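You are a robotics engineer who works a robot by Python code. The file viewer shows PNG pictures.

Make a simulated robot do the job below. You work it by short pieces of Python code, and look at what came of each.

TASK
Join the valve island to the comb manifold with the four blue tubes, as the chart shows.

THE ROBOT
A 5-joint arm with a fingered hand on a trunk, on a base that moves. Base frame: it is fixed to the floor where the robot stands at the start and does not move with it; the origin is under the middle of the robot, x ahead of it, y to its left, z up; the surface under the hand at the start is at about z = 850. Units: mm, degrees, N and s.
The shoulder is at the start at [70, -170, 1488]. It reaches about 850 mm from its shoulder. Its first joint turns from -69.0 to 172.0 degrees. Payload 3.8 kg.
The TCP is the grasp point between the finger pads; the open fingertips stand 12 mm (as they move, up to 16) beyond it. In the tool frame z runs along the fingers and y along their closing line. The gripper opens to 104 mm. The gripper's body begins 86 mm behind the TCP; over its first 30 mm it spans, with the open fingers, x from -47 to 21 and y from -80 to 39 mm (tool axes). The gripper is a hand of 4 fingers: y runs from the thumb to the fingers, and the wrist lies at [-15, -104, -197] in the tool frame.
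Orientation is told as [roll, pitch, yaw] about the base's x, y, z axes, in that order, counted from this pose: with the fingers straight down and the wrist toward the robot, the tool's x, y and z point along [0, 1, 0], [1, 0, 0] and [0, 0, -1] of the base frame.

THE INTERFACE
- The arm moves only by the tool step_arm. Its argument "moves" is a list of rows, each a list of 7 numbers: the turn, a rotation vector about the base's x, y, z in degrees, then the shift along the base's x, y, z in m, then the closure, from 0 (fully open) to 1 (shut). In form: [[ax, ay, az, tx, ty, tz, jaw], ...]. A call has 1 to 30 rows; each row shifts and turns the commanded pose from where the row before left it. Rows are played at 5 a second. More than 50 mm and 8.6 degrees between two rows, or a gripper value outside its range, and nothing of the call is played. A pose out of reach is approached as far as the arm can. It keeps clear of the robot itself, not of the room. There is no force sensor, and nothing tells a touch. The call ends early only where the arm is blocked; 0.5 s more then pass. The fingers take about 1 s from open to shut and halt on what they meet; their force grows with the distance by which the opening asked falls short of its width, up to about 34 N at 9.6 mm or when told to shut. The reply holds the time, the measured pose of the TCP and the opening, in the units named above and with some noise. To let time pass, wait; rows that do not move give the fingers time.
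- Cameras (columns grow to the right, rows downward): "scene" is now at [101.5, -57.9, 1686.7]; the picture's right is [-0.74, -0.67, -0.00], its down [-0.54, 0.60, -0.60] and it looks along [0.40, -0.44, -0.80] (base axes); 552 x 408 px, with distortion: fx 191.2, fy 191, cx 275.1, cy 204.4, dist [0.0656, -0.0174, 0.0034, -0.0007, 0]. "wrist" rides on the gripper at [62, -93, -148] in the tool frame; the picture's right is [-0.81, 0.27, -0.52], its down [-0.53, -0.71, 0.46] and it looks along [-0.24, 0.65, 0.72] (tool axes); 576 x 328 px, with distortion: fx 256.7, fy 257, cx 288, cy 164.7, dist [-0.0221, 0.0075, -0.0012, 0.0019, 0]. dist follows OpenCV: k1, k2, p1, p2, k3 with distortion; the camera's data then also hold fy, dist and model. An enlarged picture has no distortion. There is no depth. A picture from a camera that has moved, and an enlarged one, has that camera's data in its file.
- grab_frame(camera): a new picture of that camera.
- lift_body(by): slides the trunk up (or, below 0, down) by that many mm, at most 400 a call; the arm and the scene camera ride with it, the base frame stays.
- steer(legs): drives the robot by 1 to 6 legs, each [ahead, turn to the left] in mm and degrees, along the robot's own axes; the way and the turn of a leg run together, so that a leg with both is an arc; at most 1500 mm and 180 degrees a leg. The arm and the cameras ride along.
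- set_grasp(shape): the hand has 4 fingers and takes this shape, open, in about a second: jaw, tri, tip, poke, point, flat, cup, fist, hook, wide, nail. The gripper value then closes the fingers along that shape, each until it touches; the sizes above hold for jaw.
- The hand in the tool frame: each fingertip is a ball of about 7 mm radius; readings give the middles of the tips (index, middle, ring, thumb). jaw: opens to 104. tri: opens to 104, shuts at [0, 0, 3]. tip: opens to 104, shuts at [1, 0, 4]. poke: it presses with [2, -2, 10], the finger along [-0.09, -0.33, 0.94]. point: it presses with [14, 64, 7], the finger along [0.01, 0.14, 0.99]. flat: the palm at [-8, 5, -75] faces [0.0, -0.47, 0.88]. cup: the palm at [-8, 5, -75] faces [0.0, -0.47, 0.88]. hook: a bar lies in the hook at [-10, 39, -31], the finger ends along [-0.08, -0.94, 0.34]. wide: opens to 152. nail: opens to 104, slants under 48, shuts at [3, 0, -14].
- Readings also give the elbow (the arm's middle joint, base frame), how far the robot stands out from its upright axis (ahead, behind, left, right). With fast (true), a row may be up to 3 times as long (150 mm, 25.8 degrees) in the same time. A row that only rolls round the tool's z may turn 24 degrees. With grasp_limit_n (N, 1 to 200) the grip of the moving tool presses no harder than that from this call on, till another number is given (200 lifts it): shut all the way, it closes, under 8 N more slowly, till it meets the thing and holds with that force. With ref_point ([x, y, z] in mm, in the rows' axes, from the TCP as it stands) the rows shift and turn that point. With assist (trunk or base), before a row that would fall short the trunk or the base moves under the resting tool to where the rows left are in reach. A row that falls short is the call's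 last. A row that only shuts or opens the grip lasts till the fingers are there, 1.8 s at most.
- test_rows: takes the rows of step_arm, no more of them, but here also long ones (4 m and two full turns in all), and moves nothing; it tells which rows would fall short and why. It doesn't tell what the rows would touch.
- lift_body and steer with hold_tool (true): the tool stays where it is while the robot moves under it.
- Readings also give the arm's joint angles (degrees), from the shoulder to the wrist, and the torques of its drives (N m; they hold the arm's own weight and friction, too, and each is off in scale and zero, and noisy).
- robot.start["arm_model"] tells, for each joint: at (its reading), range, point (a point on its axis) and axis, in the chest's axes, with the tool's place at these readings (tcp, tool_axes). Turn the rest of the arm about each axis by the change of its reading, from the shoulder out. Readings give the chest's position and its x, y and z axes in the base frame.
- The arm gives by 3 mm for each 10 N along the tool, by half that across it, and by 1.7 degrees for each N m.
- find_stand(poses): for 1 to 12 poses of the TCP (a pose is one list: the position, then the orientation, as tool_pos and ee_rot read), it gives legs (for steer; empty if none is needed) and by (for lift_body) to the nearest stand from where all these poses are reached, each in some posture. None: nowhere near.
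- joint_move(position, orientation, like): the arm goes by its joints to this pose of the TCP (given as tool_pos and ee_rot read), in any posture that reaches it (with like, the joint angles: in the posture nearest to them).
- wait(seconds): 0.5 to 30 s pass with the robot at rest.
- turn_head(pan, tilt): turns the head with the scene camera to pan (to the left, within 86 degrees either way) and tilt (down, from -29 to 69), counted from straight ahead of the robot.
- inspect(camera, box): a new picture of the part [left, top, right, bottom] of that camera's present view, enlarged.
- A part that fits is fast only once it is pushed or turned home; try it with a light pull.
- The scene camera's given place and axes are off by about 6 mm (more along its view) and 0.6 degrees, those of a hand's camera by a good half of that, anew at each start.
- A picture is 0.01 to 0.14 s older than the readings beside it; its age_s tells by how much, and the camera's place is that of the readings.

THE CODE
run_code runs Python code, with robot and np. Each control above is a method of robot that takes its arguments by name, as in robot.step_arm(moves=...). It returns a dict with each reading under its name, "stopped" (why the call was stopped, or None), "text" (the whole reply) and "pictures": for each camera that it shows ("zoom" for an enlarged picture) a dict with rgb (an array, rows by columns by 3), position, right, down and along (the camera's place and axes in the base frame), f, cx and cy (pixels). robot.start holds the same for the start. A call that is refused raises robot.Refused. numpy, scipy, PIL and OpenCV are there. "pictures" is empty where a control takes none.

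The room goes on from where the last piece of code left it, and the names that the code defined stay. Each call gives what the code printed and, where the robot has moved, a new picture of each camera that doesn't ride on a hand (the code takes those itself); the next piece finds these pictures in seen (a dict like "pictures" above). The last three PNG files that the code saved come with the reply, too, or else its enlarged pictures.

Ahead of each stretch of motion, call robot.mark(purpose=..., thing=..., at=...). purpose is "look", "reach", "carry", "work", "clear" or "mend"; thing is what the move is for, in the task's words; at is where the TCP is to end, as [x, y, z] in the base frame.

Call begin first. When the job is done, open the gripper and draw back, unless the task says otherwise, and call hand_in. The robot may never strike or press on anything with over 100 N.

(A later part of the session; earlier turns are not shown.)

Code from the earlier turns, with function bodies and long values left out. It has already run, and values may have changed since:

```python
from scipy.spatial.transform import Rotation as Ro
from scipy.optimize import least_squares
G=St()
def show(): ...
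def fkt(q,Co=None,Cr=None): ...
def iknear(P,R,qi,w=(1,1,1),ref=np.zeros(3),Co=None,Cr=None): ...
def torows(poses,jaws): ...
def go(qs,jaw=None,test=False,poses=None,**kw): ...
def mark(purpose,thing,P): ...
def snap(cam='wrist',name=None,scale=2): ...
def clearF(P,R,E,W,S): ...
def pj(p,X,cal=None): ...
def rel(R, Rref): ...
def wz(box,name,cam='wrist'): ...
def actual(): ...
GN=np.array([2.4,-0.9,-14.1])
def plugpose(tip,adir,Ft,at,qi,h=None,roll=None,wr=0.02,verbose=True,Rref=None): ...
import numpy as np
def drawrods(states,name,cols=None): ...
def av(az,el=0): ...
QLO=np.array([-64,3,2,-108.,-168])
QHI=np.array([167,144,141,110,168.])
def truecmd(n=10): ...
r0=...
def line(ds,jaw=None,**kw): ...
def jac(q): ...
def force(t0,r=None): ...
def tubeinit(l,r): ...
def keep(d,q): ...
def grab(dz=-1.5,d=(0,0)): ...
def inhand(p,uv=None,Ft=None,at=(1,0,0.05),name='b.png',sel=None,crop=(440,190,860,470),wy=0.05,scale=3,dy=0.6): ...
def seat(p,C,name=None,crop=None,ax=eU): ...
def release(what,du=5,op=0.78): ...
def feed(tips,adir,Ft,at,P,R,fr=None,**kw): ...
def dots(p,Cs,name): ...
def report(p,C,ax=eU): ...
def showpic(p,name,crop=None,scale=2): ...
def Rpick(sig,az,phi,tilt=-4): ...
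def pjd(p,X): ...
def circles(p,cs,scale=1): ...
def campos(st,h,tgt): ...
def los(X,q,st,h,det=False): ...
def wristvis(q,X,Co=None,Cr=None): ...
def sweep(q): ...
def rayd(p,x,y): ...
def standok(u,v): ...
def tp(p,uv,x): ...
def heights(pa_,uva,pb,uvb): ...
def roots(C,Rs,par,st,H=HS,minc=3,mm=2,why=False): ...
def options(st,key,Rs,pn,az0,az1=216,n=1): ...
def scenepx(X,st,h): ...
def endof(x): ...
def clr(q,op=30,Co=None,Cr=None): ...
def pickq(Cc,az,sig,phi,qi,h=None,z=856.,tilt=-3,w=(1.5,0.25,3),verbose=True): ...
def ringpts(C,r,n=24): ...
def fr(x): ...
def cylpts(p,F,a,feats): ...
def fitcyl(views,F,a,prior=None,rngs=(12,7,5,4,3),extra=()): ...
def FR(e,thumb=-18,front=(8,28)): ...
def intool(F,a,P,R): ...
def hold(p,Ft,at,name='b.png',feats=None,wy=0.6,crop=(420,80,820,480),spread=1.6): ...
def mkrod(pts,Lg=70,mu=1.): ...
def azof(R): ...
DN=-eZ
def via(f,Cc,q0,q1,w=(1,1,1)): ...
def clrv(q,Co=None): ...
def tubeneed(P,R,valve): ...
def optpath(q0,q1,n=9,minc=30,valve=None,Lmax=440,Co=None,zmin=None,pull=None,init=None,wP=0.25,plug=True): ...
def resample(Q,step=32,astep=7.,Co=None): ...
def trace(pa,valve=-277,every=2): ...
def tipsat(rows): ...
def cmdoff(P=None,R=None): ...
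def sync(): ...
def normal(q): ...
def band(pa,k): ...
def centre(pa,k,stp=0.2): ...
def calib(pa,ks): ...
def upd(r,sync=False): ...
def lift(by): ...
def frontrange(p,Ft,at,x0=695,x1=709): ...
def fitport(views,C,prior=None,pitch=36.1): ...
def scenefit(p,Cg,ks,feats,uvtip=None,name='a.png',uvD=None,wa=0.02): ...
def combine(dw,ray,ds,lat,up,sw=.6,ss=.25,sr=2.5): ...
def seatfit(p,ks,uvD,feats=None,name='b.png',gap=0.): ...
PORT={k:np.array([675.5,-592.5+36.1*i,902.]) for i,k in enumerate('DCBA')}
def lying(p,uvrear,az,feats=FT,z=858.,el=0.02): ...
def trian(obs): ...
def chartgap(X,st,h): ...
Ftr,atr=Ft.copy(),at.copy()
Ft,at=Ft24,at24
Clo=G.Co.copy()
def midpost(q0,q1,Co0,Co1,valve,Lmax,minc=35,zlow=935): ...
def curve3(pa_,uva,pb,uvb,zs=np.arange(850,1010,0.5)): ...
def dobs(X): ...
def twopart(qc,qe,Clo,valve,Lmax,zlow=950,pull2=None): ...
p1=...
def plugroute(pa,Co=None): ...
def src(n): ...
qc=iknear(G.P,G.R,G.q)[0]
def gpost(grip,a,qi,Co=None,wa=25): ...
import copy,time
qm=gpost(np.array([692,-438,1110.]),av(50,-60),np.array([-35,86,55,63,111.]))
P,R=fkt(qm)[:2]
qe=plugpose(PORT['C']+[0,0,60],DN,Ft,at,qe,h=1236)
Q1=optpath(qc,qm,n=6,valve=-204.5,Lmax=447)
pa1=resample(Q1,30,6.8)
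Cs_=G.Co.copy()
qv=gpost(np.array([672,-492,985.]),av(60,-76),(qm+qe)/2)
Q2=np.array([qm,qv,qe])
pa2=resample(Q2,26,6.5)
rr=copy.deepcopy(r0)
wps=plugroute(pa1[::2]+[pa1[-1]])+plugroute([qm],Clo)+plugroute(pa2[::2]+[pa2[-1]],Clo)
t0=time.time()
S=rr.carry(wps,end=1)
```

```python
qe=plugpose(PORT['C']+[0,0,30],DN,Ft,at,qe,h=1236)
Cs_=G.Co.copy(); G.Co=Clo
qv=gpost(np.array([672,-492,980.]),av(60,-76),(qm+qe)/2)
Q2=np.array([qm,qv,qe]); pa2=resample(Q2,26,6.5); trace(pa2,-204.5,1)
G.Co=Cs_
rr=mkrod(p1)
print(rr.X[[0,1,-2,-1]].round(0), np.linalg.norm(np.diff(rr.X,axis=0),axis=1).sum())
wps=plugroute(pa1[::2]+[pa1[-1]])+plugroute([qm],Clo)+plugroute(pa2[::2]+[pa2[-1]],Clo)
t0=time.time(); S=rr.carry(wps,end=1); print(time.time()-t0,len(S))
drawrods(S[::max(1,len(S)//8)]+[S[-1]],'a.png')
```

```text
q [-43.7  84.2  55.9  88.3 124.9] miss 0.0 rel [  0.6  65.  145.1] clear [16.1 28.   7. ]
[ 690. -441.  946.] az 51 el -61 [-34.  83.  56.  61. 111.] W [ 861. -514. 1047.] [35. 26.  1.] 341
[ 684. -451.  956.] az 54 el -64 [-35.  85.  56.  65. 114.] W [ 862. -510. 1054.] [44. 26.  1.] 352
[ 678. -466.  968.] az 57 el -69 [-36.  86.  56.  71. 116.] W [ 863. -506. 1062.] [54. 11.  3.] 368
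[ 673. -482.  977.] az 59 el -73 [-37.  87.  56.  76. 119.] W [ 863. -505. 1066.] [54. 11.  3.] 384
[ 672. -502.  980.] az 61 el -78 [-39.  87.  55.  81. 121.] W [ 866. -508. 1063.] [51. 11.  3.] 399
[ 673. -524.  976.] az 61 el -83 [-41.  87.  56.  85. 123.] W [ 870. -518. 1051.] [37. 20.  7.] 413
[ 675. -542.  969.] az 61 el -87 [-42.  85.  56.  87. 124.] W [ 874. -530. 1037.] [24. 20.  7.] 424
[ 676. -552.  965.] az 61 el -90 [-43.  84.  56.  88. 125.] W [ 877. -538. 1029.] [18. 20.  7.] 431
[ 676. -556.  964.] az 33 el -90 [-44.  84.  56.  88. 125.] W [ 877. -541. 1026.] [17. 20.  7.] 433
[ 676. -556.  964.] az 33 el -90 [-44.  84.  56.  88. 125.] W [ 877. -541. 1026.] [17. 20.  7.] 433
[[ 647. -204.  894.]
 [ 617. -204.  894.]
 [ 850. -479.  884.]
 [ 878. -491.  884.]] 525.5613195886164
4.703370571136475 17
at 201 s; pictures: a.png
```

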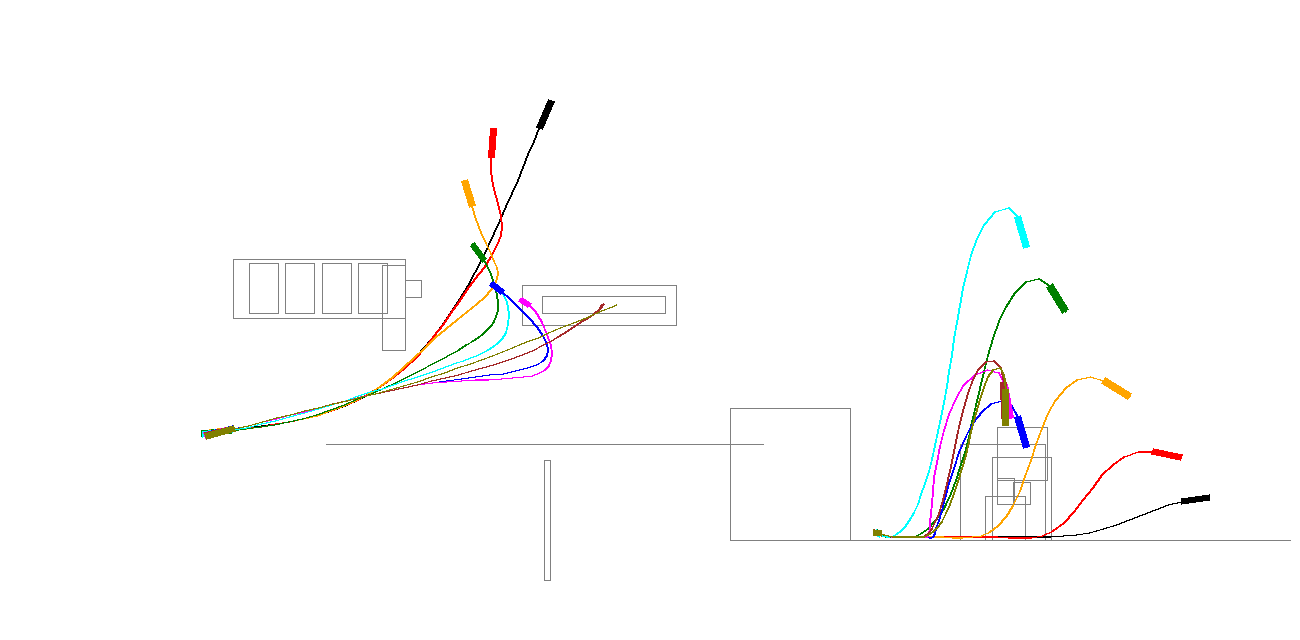

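```python
rr=mkrod(p1)
t0=time.time(); S=rr.carry(wps,end=1,other=True); print(time.time()-t0,len(S))
drawrods(S[::max(1,len(S)//8)]+[S[-1]],'a.png')
```

```text
4.1755900382995605 17
at 201 s; pictures: a.png
```

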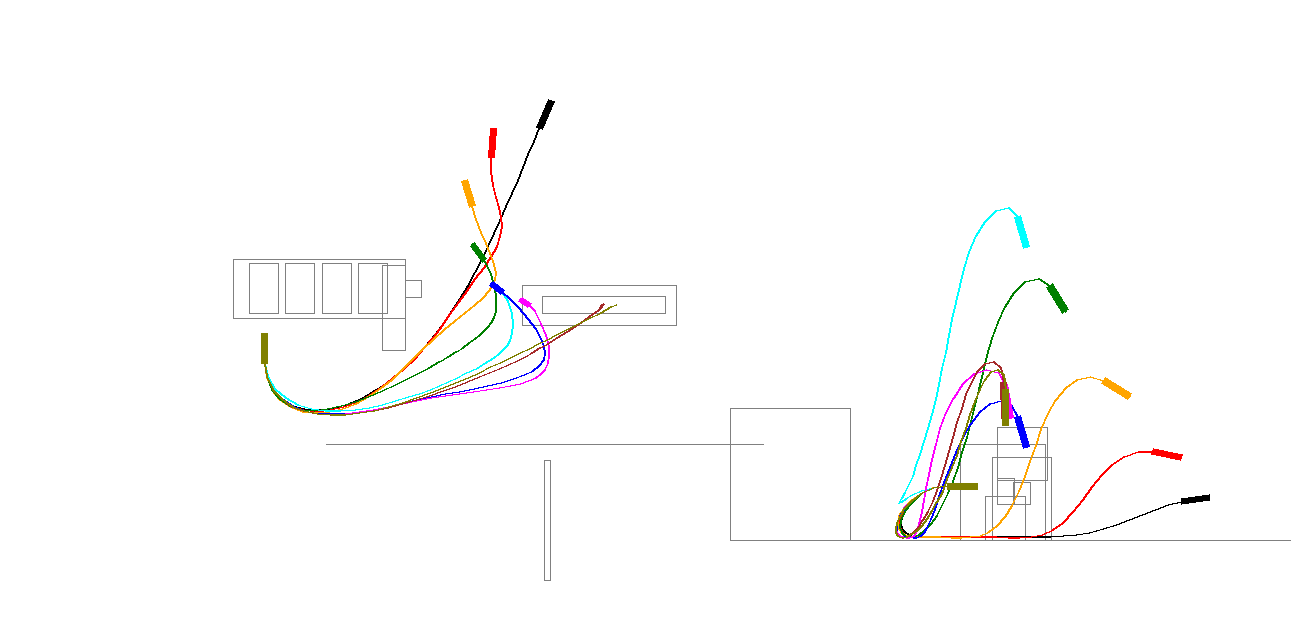

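```python
paA=resample(Q1[:6],30,6.8); trace(paA,-204.5,3)
mark('carry','free end of the tube from valve 1',fkt(paA[-1])[0])
r=go(paA,grasp_limit_n=12)
w=wz([220,160,350,260],'c.png'); p2=wz([240,140,380,245],'b.png','scene'); p3=snap('wrist','a.png')
```

```text
[ 862. -484.  884.] az -22 el 6 [-14.  52.  63. -47.  54.] W [ 744. -560. 1042.] [45. 23.  7.] 403
[ 844. -444.  912.] az -9 el -4 [-21.  58.  65. -27.  63.] W [ 770. -569. 1065.] [56. 23.  7.] 366
[ 811. -416.  949.] az 6 el -17 [-27.  65.  64.  -4.  75.] W [ 805. -570. 1094.] [79. 27.  1.] 340
[ 770. -409.  996.] az 21 el -32 [-31.  71.  61.  20.  87.] W [ 836. -558. 1130.] [81. 11.  3.] 343
[ 748. -413. 1024.] az 28 el -40 [-32.  75.  60.  32.  94.] W [ 848. -549. 1151.] [69. 11.  3.] 360
[ 748. -413. 1024.] az 28 el -40 [-32.  75.  60.  32.  94.] W [ 848. -549. 1151.] [69. 11.  3.] 360
t 203.3 stopped None | TCP [ 768.3 -404.5  982.7] cmd [ 744.9 -407.6 1011.3] rot err [ 2.1  -7.96 -6.3 ] | open 8.5 
 q [-30.   70.8  60.6  20.6  86.2] tq [ 2.61 18.94 -0.62  0.23  0.03] stand [  348.6 -1037.1   116.1] h 1403.0 
 tips [[3.0, 10.6, -12.8], [-9.3, -1.7, -56.4], [-25.2, -4.9, -64.2], [2.0, -13.0, -15.2]]
at 203 s; pictures: scene, c.png, b.png, a.png
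```

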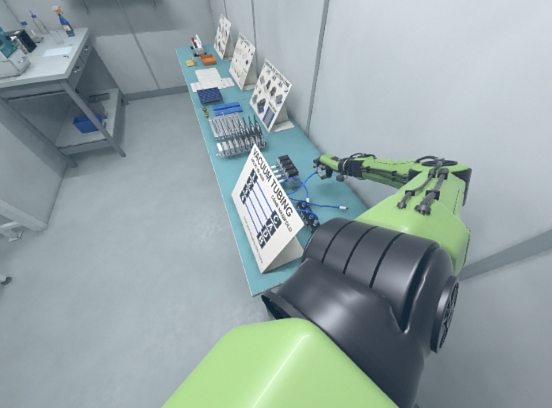

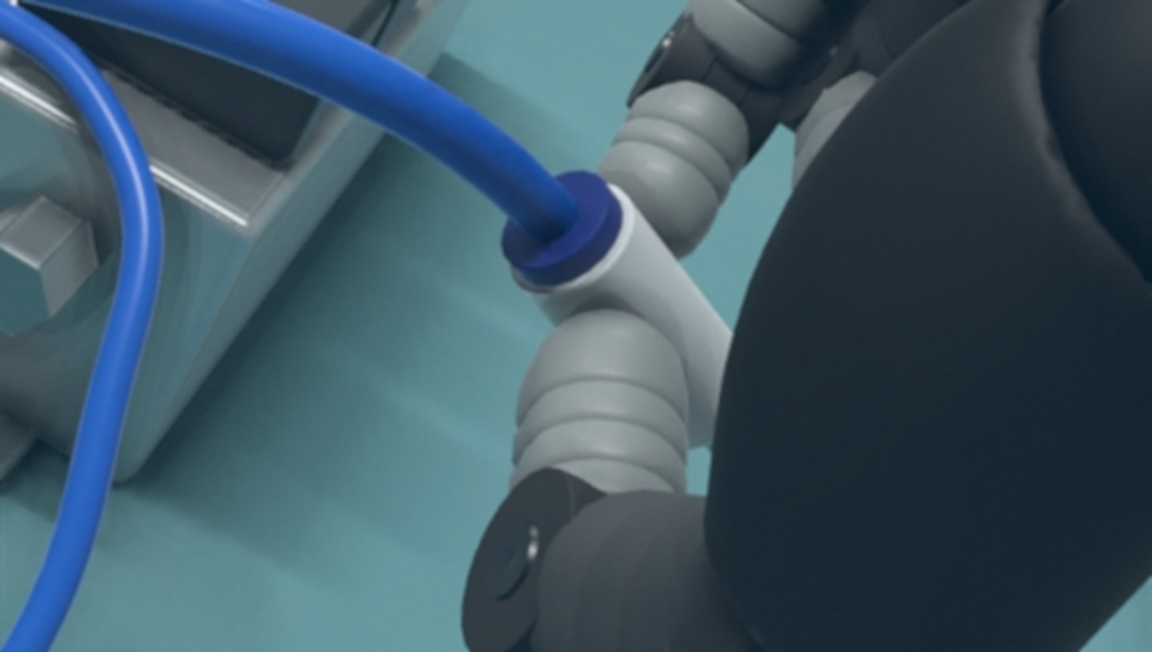

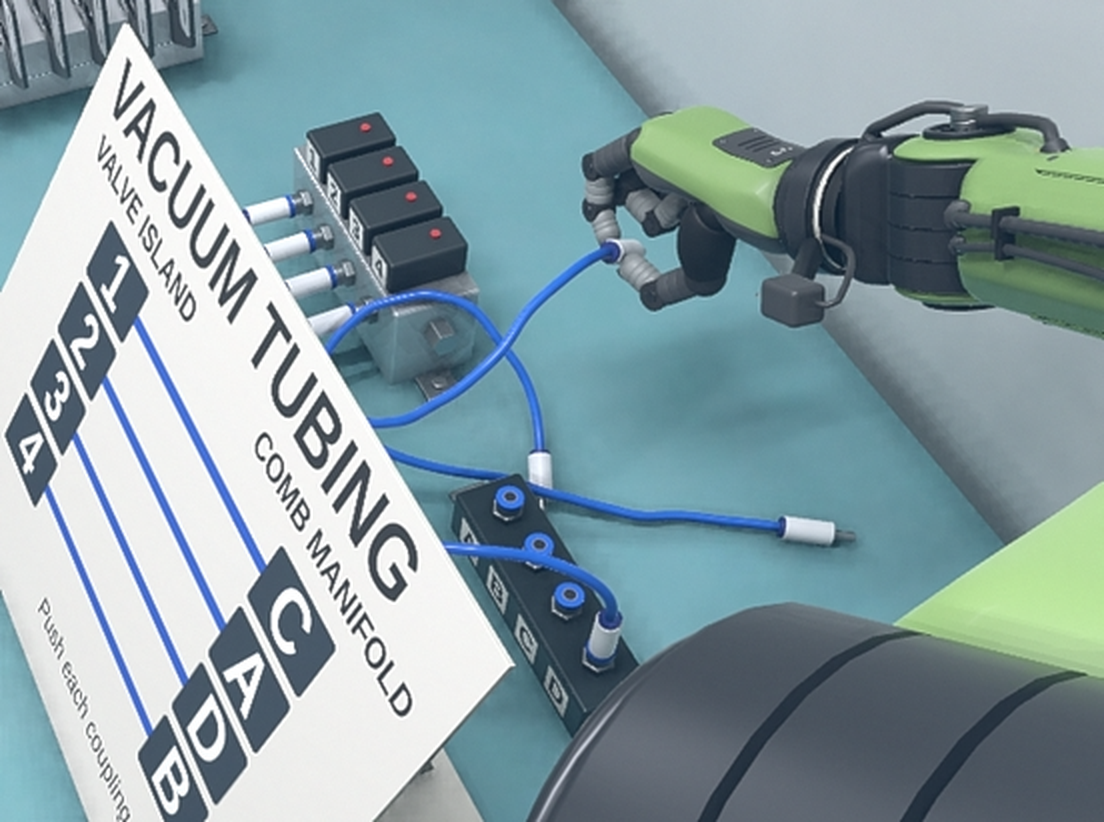

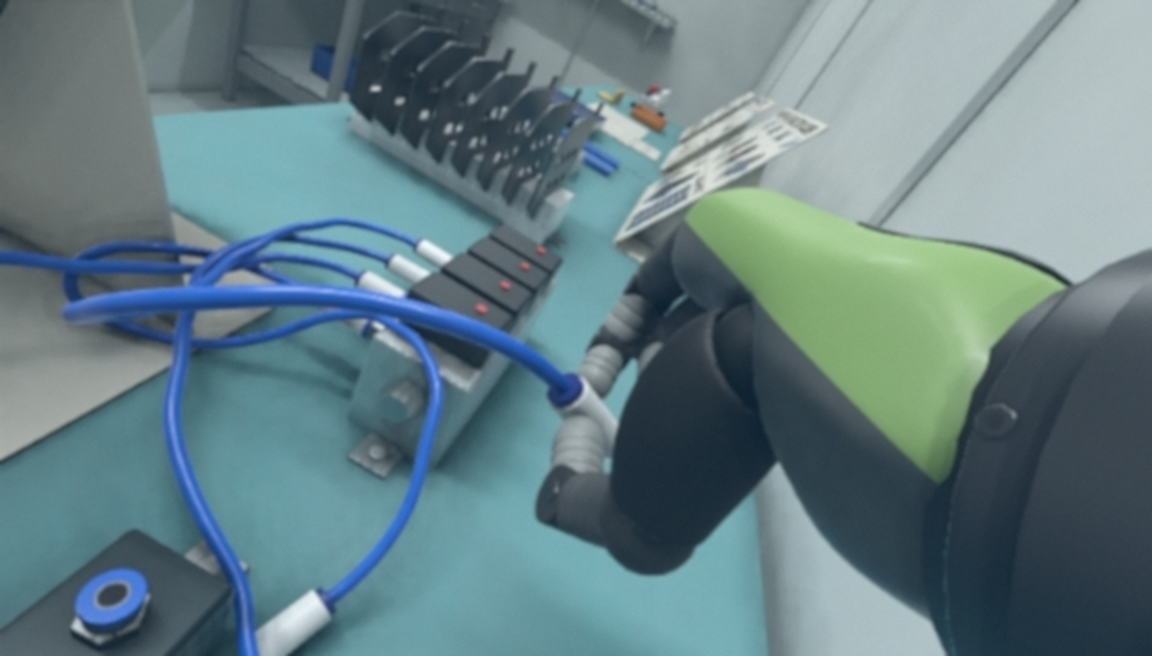

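```python
print(r['text']); print(len(paA)); print(np.array(paA).round(1))
```

```text
time: 203.3
tool_pos: [543.3, -677.3, 982.7]
ee_rot: [9.1, -19.8, 74.0]
opening: 8.5
shape: nail
fingertips: [[3.0, 10.6, -12.8], [-9.3, -1.7, -56.4], [-25.2, -4.9, -64.2], [2.0, -13.0, -15.2]]
joint angles: [-30.0, 70.8, 0.0, 60.6, 0.0, 20.6, 86.2]
joint torques: [2.61, 18.94, 0.22, -0.62, -0.03, 0.23, 0.03]
elbow: [393.3, -1025.4, 1292.7]
out of reach, approached as far as the arm can: row 11 (row 11: the arm can't take that pose from this posture; short by 21.0 mm and 6.0 degrees)
joints allow a turn about the tool's z of: [0.0, 0.0]
trunk travel left (down, up): [-856.0, 84.0]
robot x, y, heading: [-93.5, -1089.5, 92.9]
stands out: [423.0, 272.0, 309.0, 711.0]
chest position: [-93.9, -1090.1, 1402.9]
chest axes: [[-0.0448, 0.999, 0.0], [-0.999, -0.0448, 0.0001], [0.0001, 0.0, 1.0]]
head pan, tilt: [-48.1, 53.4]
13
[[-14.4  52.3  62.7 -46.8  53.7]
 [-16.3  53.8  63.7 -41.8  56.1]
 [-18.8  55.9  64.8 -34.8  59.3]
 [-21.1  58.1  65.3 -27.5  62.8]
 [-23.2  60.3  65.3 -19.7  66.6]
 [-25.1  62.5  64.9 -11.8  70.6]
 [-26.8  64.8  64.2  -3.8  74.6]
 [-28.3  67.   63.3   4.3  78.7]
 [-29.6  69.2  62.3  12.3  83. ]
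 [-30.7  71.4  61.2  20.1  87.2]
 [-31.5  73.2  60.3  26.5  90.8]
 [-31.9  74.2  59.8  30.3  92.9]
 [-32.   74.6  59.6  31.6  93.7]]
at 203 s; pictures: none, as the robot has not moved
```

```python
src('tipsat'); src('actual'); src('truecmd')
X,t=tipsat([[0,0,0,0,0,0,1]]); print(t); print(X)
tp_=np.array(G.r['fingertips']); print(G.Pm+tp_@G.Rm.T)
for k in (9,10,11,12):
    P,R=fkt(paA[k])[:2]; print(k,(P+tp_@R.T).round(1).tolist())
print(fkt(G.q)[0],G.Pm,rel(fkt(G.q)[1],G.Rm))
```

```text
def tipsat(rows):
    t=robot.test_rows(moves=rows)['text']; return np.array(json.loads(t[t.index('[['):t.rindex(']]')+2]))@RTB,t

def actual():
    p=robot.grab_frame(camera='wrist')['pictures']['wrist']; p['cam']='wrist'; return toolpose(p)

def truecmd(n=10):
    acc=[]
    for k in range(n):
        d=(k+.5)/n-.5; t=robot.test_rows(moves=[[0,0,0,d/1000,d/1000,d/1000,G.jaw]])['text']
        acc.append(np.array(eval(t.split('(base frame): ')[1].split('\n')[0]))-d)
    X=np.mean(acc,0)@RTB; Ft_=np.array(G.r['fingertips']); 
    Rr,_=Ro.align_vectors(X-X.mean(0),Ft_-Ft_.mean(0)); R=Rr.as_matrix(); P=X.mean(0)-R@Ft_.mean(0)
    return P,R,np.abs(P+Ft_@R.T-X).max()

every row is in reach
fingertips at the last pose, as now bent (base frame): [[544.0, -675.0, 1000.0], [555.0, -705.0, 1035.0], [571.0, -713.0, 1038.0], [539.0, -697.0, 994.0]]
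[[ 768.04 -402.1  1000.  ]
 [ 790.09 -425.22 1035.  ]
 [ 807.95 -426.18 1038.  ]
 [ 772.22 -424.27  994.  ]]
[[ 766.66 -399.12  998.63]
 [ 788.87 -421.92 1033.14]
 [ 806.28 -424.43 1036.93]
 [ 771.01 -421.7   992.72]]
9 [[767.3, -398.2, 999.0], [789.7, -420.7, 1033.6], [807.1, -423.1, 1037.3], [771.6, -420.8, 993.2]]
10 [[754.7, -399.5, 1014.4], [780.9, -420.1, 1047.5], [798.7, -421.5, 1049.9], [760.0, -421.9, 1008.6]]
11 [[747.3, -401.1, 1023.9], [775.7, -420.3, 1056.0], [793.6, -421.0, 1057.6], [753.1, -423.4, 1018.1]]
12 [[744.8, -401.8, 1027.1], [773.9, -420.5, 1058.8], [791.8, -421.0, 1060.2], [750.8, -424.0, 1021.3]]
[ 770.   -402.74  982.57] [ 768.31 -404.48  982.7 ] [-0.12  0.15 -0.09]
at 203 s; pictures: scene
```

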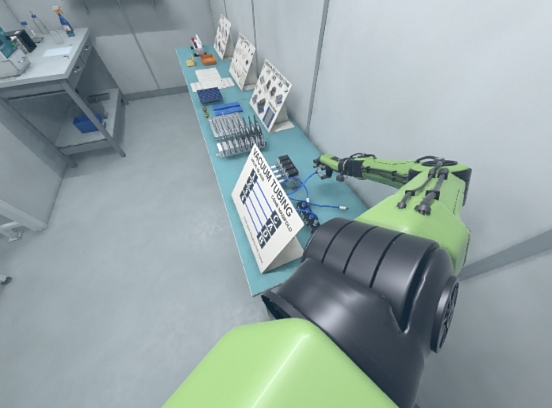

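```python
Pt,Rt,e=truecmd(12); print(Pt,e,rel(Rt,fkt(G.q)[1]),rel(Rt,G.Rm),rel(Rt,fkt(paA[9])[1]))
G.P,G.R=Pt.copy(),Rt.copy(); print(sync())
qn,e=iknear(G.P,G.R,G.q); print(qn,e,G.q)
Qb=np.array([G.q,Q1[5],Q1[6],qm]); print(Qb.round(1))
paB=resample(Qb,30,6.8); trace(paB,-204.5,1)
go(paB,test=True)
for k in (0,2,4,len(paB)-1): print(k,band(paB,k))
```

```text
[ 769.88 -406.92  983.92] 0.6300397267852986 [-0.31 -0.46 -1.32] [-0.43 -0.31 -1.41] [-0.88 -0.64 -1.65]
[0.01 0.03 0.04]
[-30.91  71.46  60.21  22.65  85.78] 0.001137067455682091 [-30.   70.8  60.6  20.6  86.2]
[[-30.   70.8  60.6  20.6  86.2]
 [-32.   74.6  59.6  31.6  93.7]
 [-33.1  78.8  57.8  46.1 102.2]
 [-33.5  82.9  56.6  59.7 110.6]]
[ 767. -409. 1000.] az 22 el -33 [-30.  71.  60.  22.  87.] W [ 839. -557. 1132.] [78. 11.  3.] 345
[ 756. -411. 1014.] az 26 el -37 [-31.  73.  60.  28.  91.] W [ 845. -552. 1143.] [72. 11.  3.] 353
[ 741. -415. 1034.] az 31 el -42 [-32.  76.  59.  35.  96.] W [ 851. -545. 1158.] [66. 11.  3.] 367
[ 727. -420. 1054.] az 36 el -47 [-33.  78.  58.  42. 100.] W [ 856. -538. 1173.] [61. 11.  3.] 385
[ 712. -426. 1076.] az 41 el -52 [-33.  80.  57.  50. 104.] W [ 859. -529. 1188.] [58. 11.  3.] 405
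[ 701. -432. 1095.] az 46 el -57 [-33.  81.  57.  55. 108.] W [ 860. -521. 1201.] [57. 11.  3.] 425
[ 694. -436. 1106.] az 49 el -59 [-33.  83.  57.  59. 110.] W [ 861. -517. 1208.] [56. 11.  3.] 437
[ 692. -438. 1110.] az 50 el -60 [-33.  83.  57.  60. 111.] W [ 861. -515. 1211.] [56. 11.  3.] 441
[ 692. -438. 1110.] az 50 el -60 [-33.  83.  57.  60. 111.] W [ 861. -515. 1211.] [56. 11.  3.] 441
[ 6.7 27.9] would fall short: row 1 (row 1: the arm can't take that pose from this posture; short by 3.0 mm and 1.0 degrees; another posture of the arm reaches the last pose; with assist the robot looks for a place from which the rows are in reach)
fingertips at the last pose, as now bent (base frame): [[459.0, -666.0, 1112.0], [495.0, -687.0, 1135.0], [512.0, -688.0, 1130.0], [460.0, -690.0, 1107.0]]
0 (array([-0.19, -0.68,  0.47,  0.36, -0.17, -0.34]), '.........oooo....')
2 (array([ 0.22,  0.66, -0.47, -0.26,  0.22,  0.41]), '.................')
4 (array([ 0.24,  0.64, -0.44, -0.21,  0.27,  0.47]), '.................')
7 (array([ 0.24,  0.64, -0.41, -0.19,  0.3 ,  0.49]), '.................')
at 203 s; pictures: scene
```

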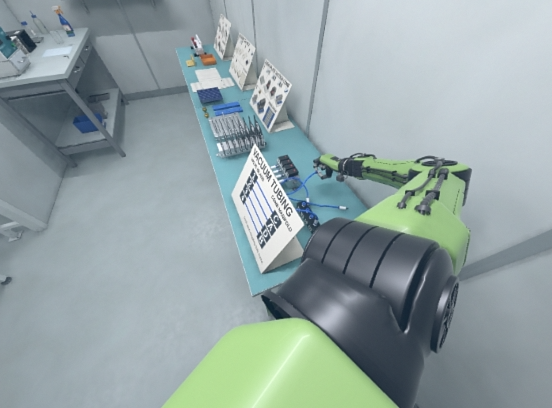

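```python
G.R=fkt(G.q)[1].copy(); print(sync(),G.P, fkt(G.q)[0])
print([actual()[0].round(1).tolist() for k in range(4)])
go(paB,test=True)
for k in (0,2,4,len(paB)-1):
    try: print(k,centre(paB,k))
    except Exception as e: print(k,'none')
print([ (round(l['time'],1),np.round(l['chest position'],1).tolist(),l['robot x, y, heading']) for l in G.log[-12:]])
```

```text
[-0.22 -0.09  0.07] [ 769.67 -406.99  984.03] [ 770.   -402.74  982.57]
[[768.7, -403.6, 983.1], [768.7, -403.6, 983.1], [768.7, -403.6, 983.1], [768.7, -403.6, 983.1]]
[ 6.7 27.9] would fall short: row 1 (row 1: the arm can't take that pose from this posture; short by 3.0 mm and 1.0 degrees; another posture of the arm reaches the last pose; with assist the robot looks for a place from which the rows are in reach)
fingertips at the last pose, as now bent (base frame): [[459.0, -666.0, 1112.0], [495.0, -687.0, 1135.0], [512.0, -688.0, 1130.0], [460.0, -690.0, 1107.0]]
0 (array([-0.19, -0.68,  0.47,  0.36, -0.17, -0.34]), np.float64(0.5999999999999995), np.float64(0.8))
2 (array([ 0.22,  0.66, -0.47, -0.26,  0.22,  0.41]), np.float64(-4.440892098500626e-16), np.float64(0.7999999999999998))
4 (array([ 0.24,  0.64, -0.44, -0.21,  0.27,  0.47]), np.float64(0.49999999999999956), np.float64(1.0))
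7 (array([ 0.24,  0.64, -0.41, -0.19,  0.3 ,  0.49]), np.float64(0.5999999999999993), np.float64(1.5999999999999994))
[(183.0, [-94.3, -1090.2, 1346.7], [-93.5, -1089.5, 92.9]), (184.6, [-94.0, -1091.7, 1346.8], [-93.5, -1089.5, 92.9]), (185.6, [-92.2, -1088.5, 1346.2], [-93.4, -1089.5, 92.9]), (187.1, [-93.4, -1091.1, 1344.4], [-93.5, -1089.5, 92.9]), (188.8, [-93.0, -1090.4, 1346.7], [-93.5, -1089.5, 92.9]), (190.1, [-92.8, -1089.5, 1402.0], [-93.5, -1089.5, 92.9]), (194.0, [-92.6, -1090.5, 1402.4], [-93.5, -1089.5, 92.9]), (196.7, [-92.6, -1090.5, 1402.4], [-93.5, -1089.5, 92.9]), (198.5, [-94.2, -1090.5, 1401.6], [-93.5, -1089.5, 92.9]), (199.6, [-93.8, -1090.2, 1401.5], [-93.5, -1089.5, 92.9]), (200.7, [-92.3, -1090.1, 1403.1], [-93.5, -1089.5, 92.9]), (203.3, [-93.9, -1090.1, 1402.9], [-93.5, -1089.5, 92.9])]
at 203 s; pictures: scene
```

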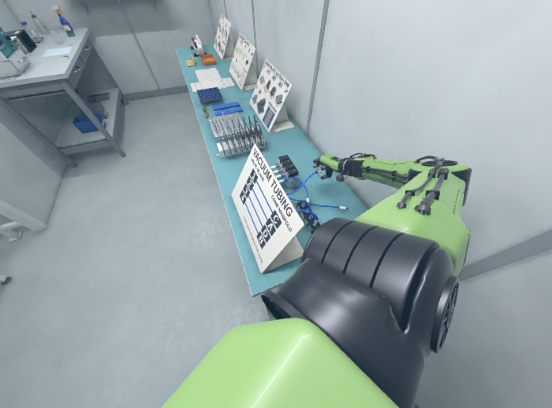

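```python
R0_=fkt(G.q)[1].copy(); P0_=G.P.copy()
def okpath(pa,dl):
    G.R=Ro.from_rotvec(np.radians(dl)).as_matrix()@R0_
    t=robot.test_rows(moves=torows([fkt(q)[:2] for q in pa],np.ones(len(pa))))['text']; return t.startswith('every')
n0=normal(paB[0])[3:]; n0/=np.linalg.norm(n0)
print(n0)
for nm,pa in (('first',paB[:1]),('all',paB),('back',paA[2:9][::-1])):
    print(nm,''.join('o' if okpath(pa,n0*e) else '.' for e in np.arange(-3,3.01,.25)))
G.R=R0_.copy()
print(Ro.from_matrix(Rt@R0_.T).as_rotvec()*57.3)
```

```text
[ 0.69 -0.32 -0.65]
first ....oooooooo.............
all .......ooooo.............
back .......ooooo.............
[ 0.63 -0.78  1.02]
at 203 s; pictures: scene
```

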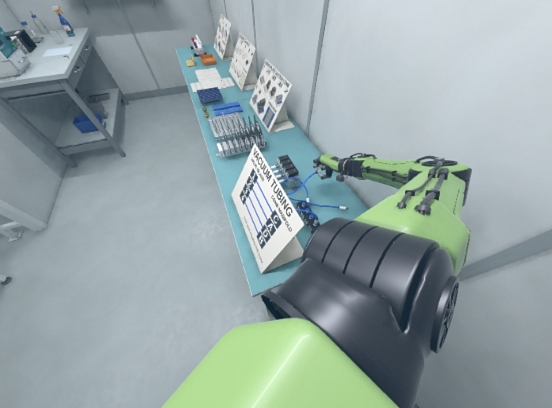

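```python
G.R=Ro.from_rotvec(np.radians(-0.75*n0)).as_matrix()@R0_; print(sync())
def centred(pa,ks=None,verbose=True):
    """poses of the path, nudged to the middle of the band of poses that the 5 joints can take"""
    n=len(pa); ks=sorted(set(list(range(0,n,3))+[n-1])) if ks is None else ks
    N=[normal(q) for q in pa]
    for i in range(1,n):
        if N[i]@N[i-1]<0: N[i]=-N[i]
    base=[fkt(q)[:2] for q in pa]
    def mk(c): return [(P+m[:3]*5*e,Ro.from_rotvec(np.radians(m[3:]*e)).as_matrix()@R) for (P,R),m,e in zip(base,N,c)]
    kk=[];cc=[];ww=[]
    for k in ks:
        def ok(e):
            c=np.interp(np.arange(k+1),kk+[k],cc+[e]); ps=mk(c)
            return robot.test_rows(moves=torows(ps,np.full(len(ps),G.jaw)))['text'].startswith('every')
        e0=cc[-1] if cc else 0.; s=next((e0+d for d in (0,.3,-.3,.6,-.6,.9,-.9,1.2,-1.2) if ok(e0+d)),None)
        if s is None: print('no band at row',k); return None
        ed=[]
        for sg in (1,-1):
            a,b=0,1.6
            for _ in range(4):
                m=(a+b)/2
                if ok(s+sg*m): a=m
                else: b=m
            ed.append(s+sg*(a+b)/2)
        kk.append(k); cc.append(np.mean(ed)); ww.append(ed[0]-ed[1])
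    if verbose: print('band centres',np.round(cc,2),'widths',np.round(ww,1))
    return mk(np.interp(np.arange(n),kk,cc))
t0=time.time(); psB=centred(paB); print(time.time()-t0)
go(paB,poses=psB,test=True)
```

```text
[-0.24 -0.42 -0.05]
band centres [ 0.3   0.1  -0.15 -0.3 ] widths [1.1 1.1 1.2 1.8]
11.316629409790039
[ 6.7 27.6] every row is in reach
fingertips at the last pose, as now bent (base frame): [[460.0, -665.0, 1112.0], [496.0, -686.0, 1134.0], [513.0, -688.0, 1130.0], [461.0, -689.0, 1107.0]]
at 203 s; pictures: scene
```

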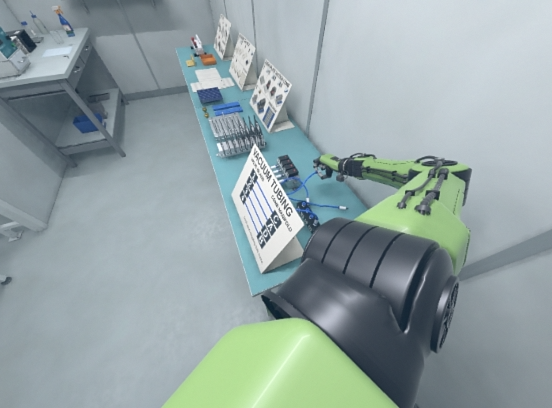

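```python
def go(qs,jaw=None,test=False,poses=None,**kw):
    poses=[fkt(q)[:2] for q in qs] if poses is None else poses
    if jaw is None: jaws=np.full(len(poses),G.jaw)
    elif np.ndim(jaw)==0: jaws=np.linspace(G.jaw,jaw,len(poses)+1)[1:]
    else: jaws=np.array(jaw)
    rows=torows(poses,jaws)
    a=np.array(rows); mx=(np.linalg.norm(a[:,:3],axis=1).max(),np.linalg.norm(a[:,3:6],axis=1).max()*1000)
    t=robot.test_rows(moves=rows[:30])['text']
    if test: print(np.round(mx,1),t); return
    if not t.startswith('every row'): print('NOT RUN',t); return
    for i in range(0,len(rows),30):
        r=robot.step_arm(moves=rows[i:i+30],**kw); upd(r)
        if r['stopped'] or 'out of reach' in r['text']: print('FELL SHORT',r['text']); upd(r,True); break
        G.P,G.R=poses[min(i+30,len(rows))-1]; G.jaw=float(jaws[min(i+30,len(rows))-1])
    show(); return r
mark('carry','free end of the tube from valve 1',psB[-1][0])
r=go(paB,poses=psB,grasp_limit_n=12)
if r is not None and 'out of reach' not in r['text']:
    w=wz([220,160,350,260],None); p2=wz([240,130,380,235],'b.png','scene'); p3=snap('wrist','a.png')
    Ft,at=hold(w,Ftr,atr,name='c.png',feats=FR((6,3),-21,frontrange(w,Ftr,atr)))
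```

```text
t 205.5 stopped None | TCP [ 685.3 -435.3 1097.5] cmd [ 684.4 -435.8 1097.6] rot err [ 0.14 -0.32 -0.83] | open 8.4 
 q [-33.3  82.8  56.5  59.1 110.8] tq [ 5.56 19.09 -1.72  0.32 -0.02] stand [  348.8 -1036.9   116.1] h 1403.0 
 tips [[3.0, 10.6, -12.8], [-8.9, -2.1, -57.9], [-24.8, -3.8, -65.3], [2.0, -13.0, -15.2]]
fit 0.11 mid of tips -0.6 face [-14.4    0.23  -6.21] axis [-0.927, 0.044, 0.372] phi 21.8 | grip 18.6 behind face; side -0.6 depth beyond usual 1.1
at 205 s; pictures: scene, b.png, a.png, c.png
```

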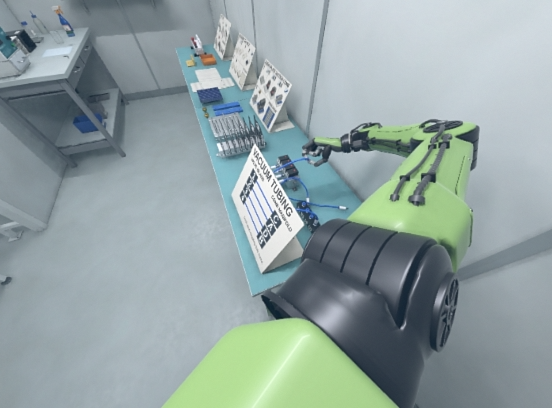

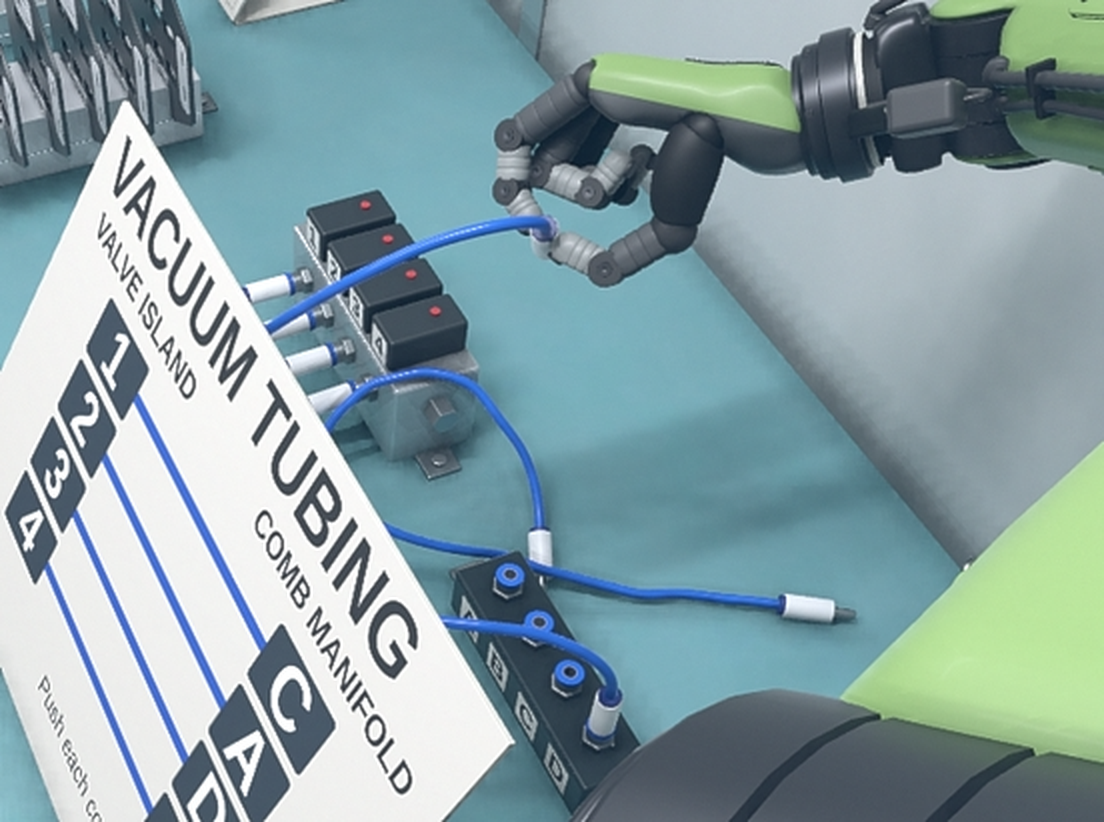

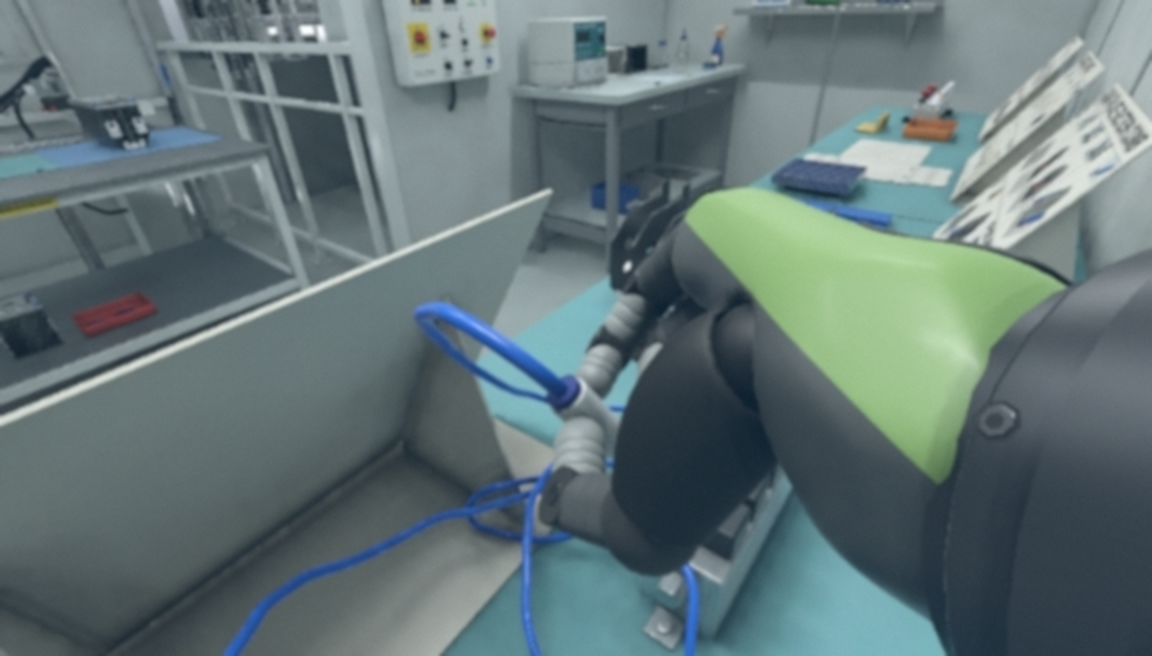

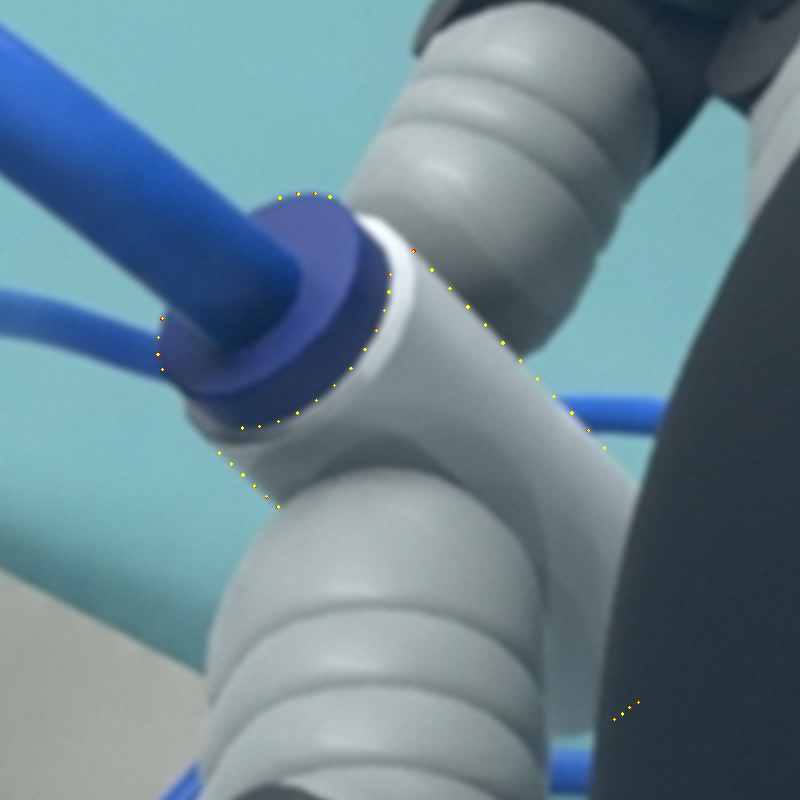

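```python
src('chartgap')
for h in (1220,1230,1240,1250,1260,1270):
    q=plugpose(PORT['C']+[0,0,-13.5],DN,Ft,at,qe,h=h,verbose=False); Co=np.r_[G.Co[:2],h]; P,R,E,W,S=fkt(q,Co); d=clearF(P,R,E,W,S)
    print(h,q.round(0),'az',round(azof(R)),'miss',np.linalg.norm(P+R@(Ft+at*13.5)-PORT['C']-[0,0,-13.5]).round(1),'W',W.round(0),'chartgap',np.round(chartgap(PORT['C']+[-8,0,0],G.st,h),1))
    print('    ',[(i,int(d[i].argmin()),int(d[i].min())) for i in range(len(d)) if d[i].min()<22])
```

```text
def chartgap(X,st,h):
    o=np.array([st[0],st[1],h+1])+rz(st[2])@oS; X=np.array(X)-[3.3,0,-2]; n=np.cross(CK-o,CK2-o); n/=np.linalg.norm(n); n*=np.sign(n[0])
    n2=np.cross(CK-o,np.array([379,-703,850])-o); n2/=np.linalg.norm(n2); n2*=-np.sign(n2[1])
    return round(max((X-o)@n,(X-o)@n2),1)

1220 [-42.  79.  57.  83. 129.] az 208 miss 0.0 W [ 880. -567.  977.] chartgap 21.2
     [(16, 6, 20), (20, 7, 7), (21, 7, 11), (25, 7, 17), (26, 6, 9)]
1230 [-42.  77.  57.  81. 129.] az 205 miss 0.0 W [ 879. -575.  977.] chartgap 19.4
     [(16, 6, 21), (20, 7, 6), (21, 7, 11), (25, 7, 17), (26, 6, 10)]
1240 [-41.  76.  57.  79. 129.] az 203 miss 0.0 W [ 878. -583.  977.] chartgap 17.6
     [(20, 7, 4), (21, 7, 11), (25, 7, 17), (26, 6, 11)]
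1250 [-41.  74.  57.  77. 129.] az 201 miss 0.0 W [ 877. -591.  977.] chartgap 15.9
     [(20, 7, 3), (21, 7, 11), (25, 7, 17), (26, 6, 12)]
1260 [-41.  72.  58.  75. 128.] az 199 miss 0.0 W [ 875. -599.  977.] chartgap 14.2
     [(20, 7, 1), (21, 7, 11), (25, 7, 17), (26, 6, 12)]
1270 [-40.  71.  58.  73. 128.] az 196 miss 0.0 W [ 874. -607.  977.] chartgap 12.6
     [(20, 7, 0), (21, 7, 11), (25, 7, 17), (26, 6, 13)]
at 205 s; pictures: none, as the robot has not moved
```

```python
Clo=np.r_[G.Co[:2],1230.]
c,cp,P,R=clrv(G.q,Clo); print(c.round(0),cp.round(0),(P+R@(Ft+at*13.5)).round(0))
if c.min()>18 and cp.min()>12:
    mark('carry','free end of the tube from valve 1',G.P+[0,0,-173])
    r=lift(-173)
    p2=wz([260,140,380,230],'b.png','scene'); p3=snap('wrist','a.png')
```

```text
[116.  25. 366.  56.  90.  55.  38.  32. 123.] [220.  19. 391. 247.  52.  69.  35.  46. 117.] [ 704. -422.  910.]
resync [-0.87 -0.54  1.04]
t 208.0 stopped None | TCP [ 682.5 -435.5  925.9] cmd [ 683.5 -436.4  925.6] rot err [ 0.23 -0.28 -0.93] | open 8.4 
 q [-33.2  82.7  56.6  58.8 110.7] tq [ 4.23 18.08 -1.15  0.24 -0.04] stand [  349.6 -1037.1   116.1] h 1230.0 
 tips [[3.0, 10.6, -12.8], [-8.9, -2.1, -57.9], [-24.8, -3.8, -65.3], [0.7, -12.5, -15.0]]
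at 208 s; pictures: scene, b.png, a.png
```

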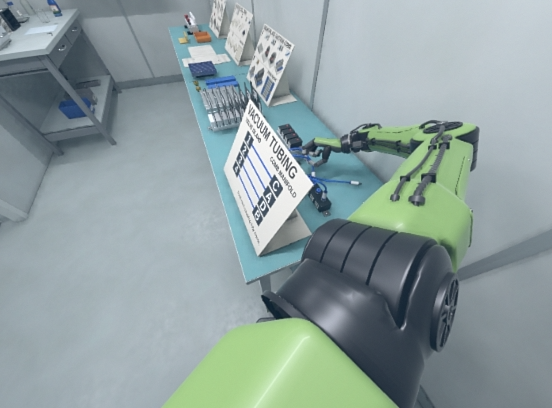

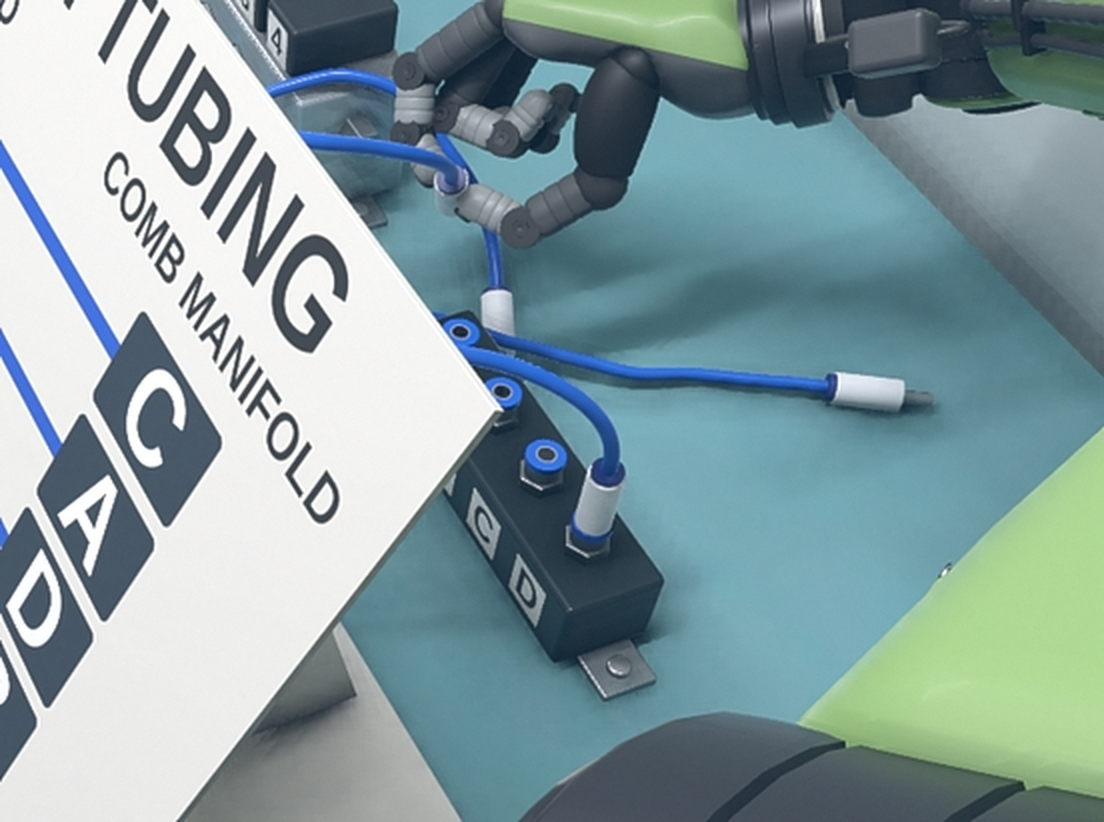

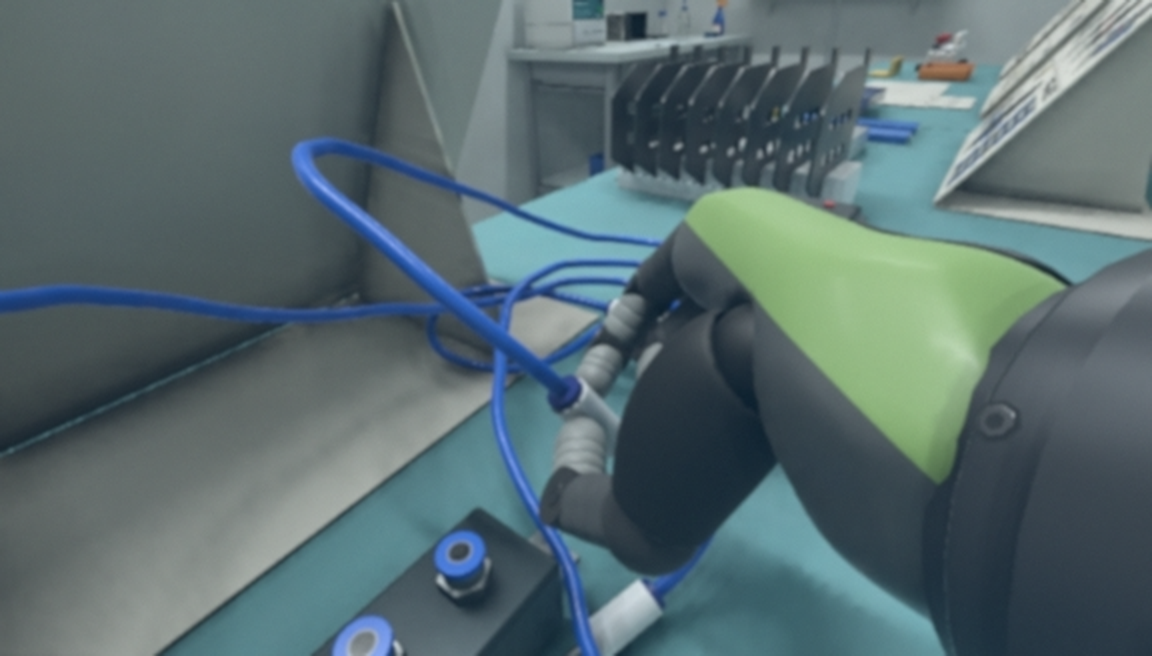

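```python
wAB=wz([150,250,290,328],'a.png')
w=wz([220,160,350,260],None); Ft,at=hold(w,Ft,at,name='c.png',feats=FR((6,3),-21,frontrange(w,Ft,at)))
print(wAB['state']['P'],G.P, rel(wAB['state']['R'],G.R))
print(pj(wAB,np.array([PORT['A'],PORT['B']])))
w4=wz([260,250,400,328],'b.png')
```

```text
fit 0.06 mid of tips -0.4 face [-14.5    0.37  -5.74] axis [-0.918, 0.047, 0.394] phi 23.2 | grip 18.9 behind face; side -0.5 depth beyond usual 1.0
[ 684.77 -435.31  925.57] [ 683.5  -436.36  925.6 ] [-0.7  -0.79  0.68]
[[653.97 213.37]
 [251.37 591.5 ]]
at 208 s; pictures: a.png, c.png, b.png
```

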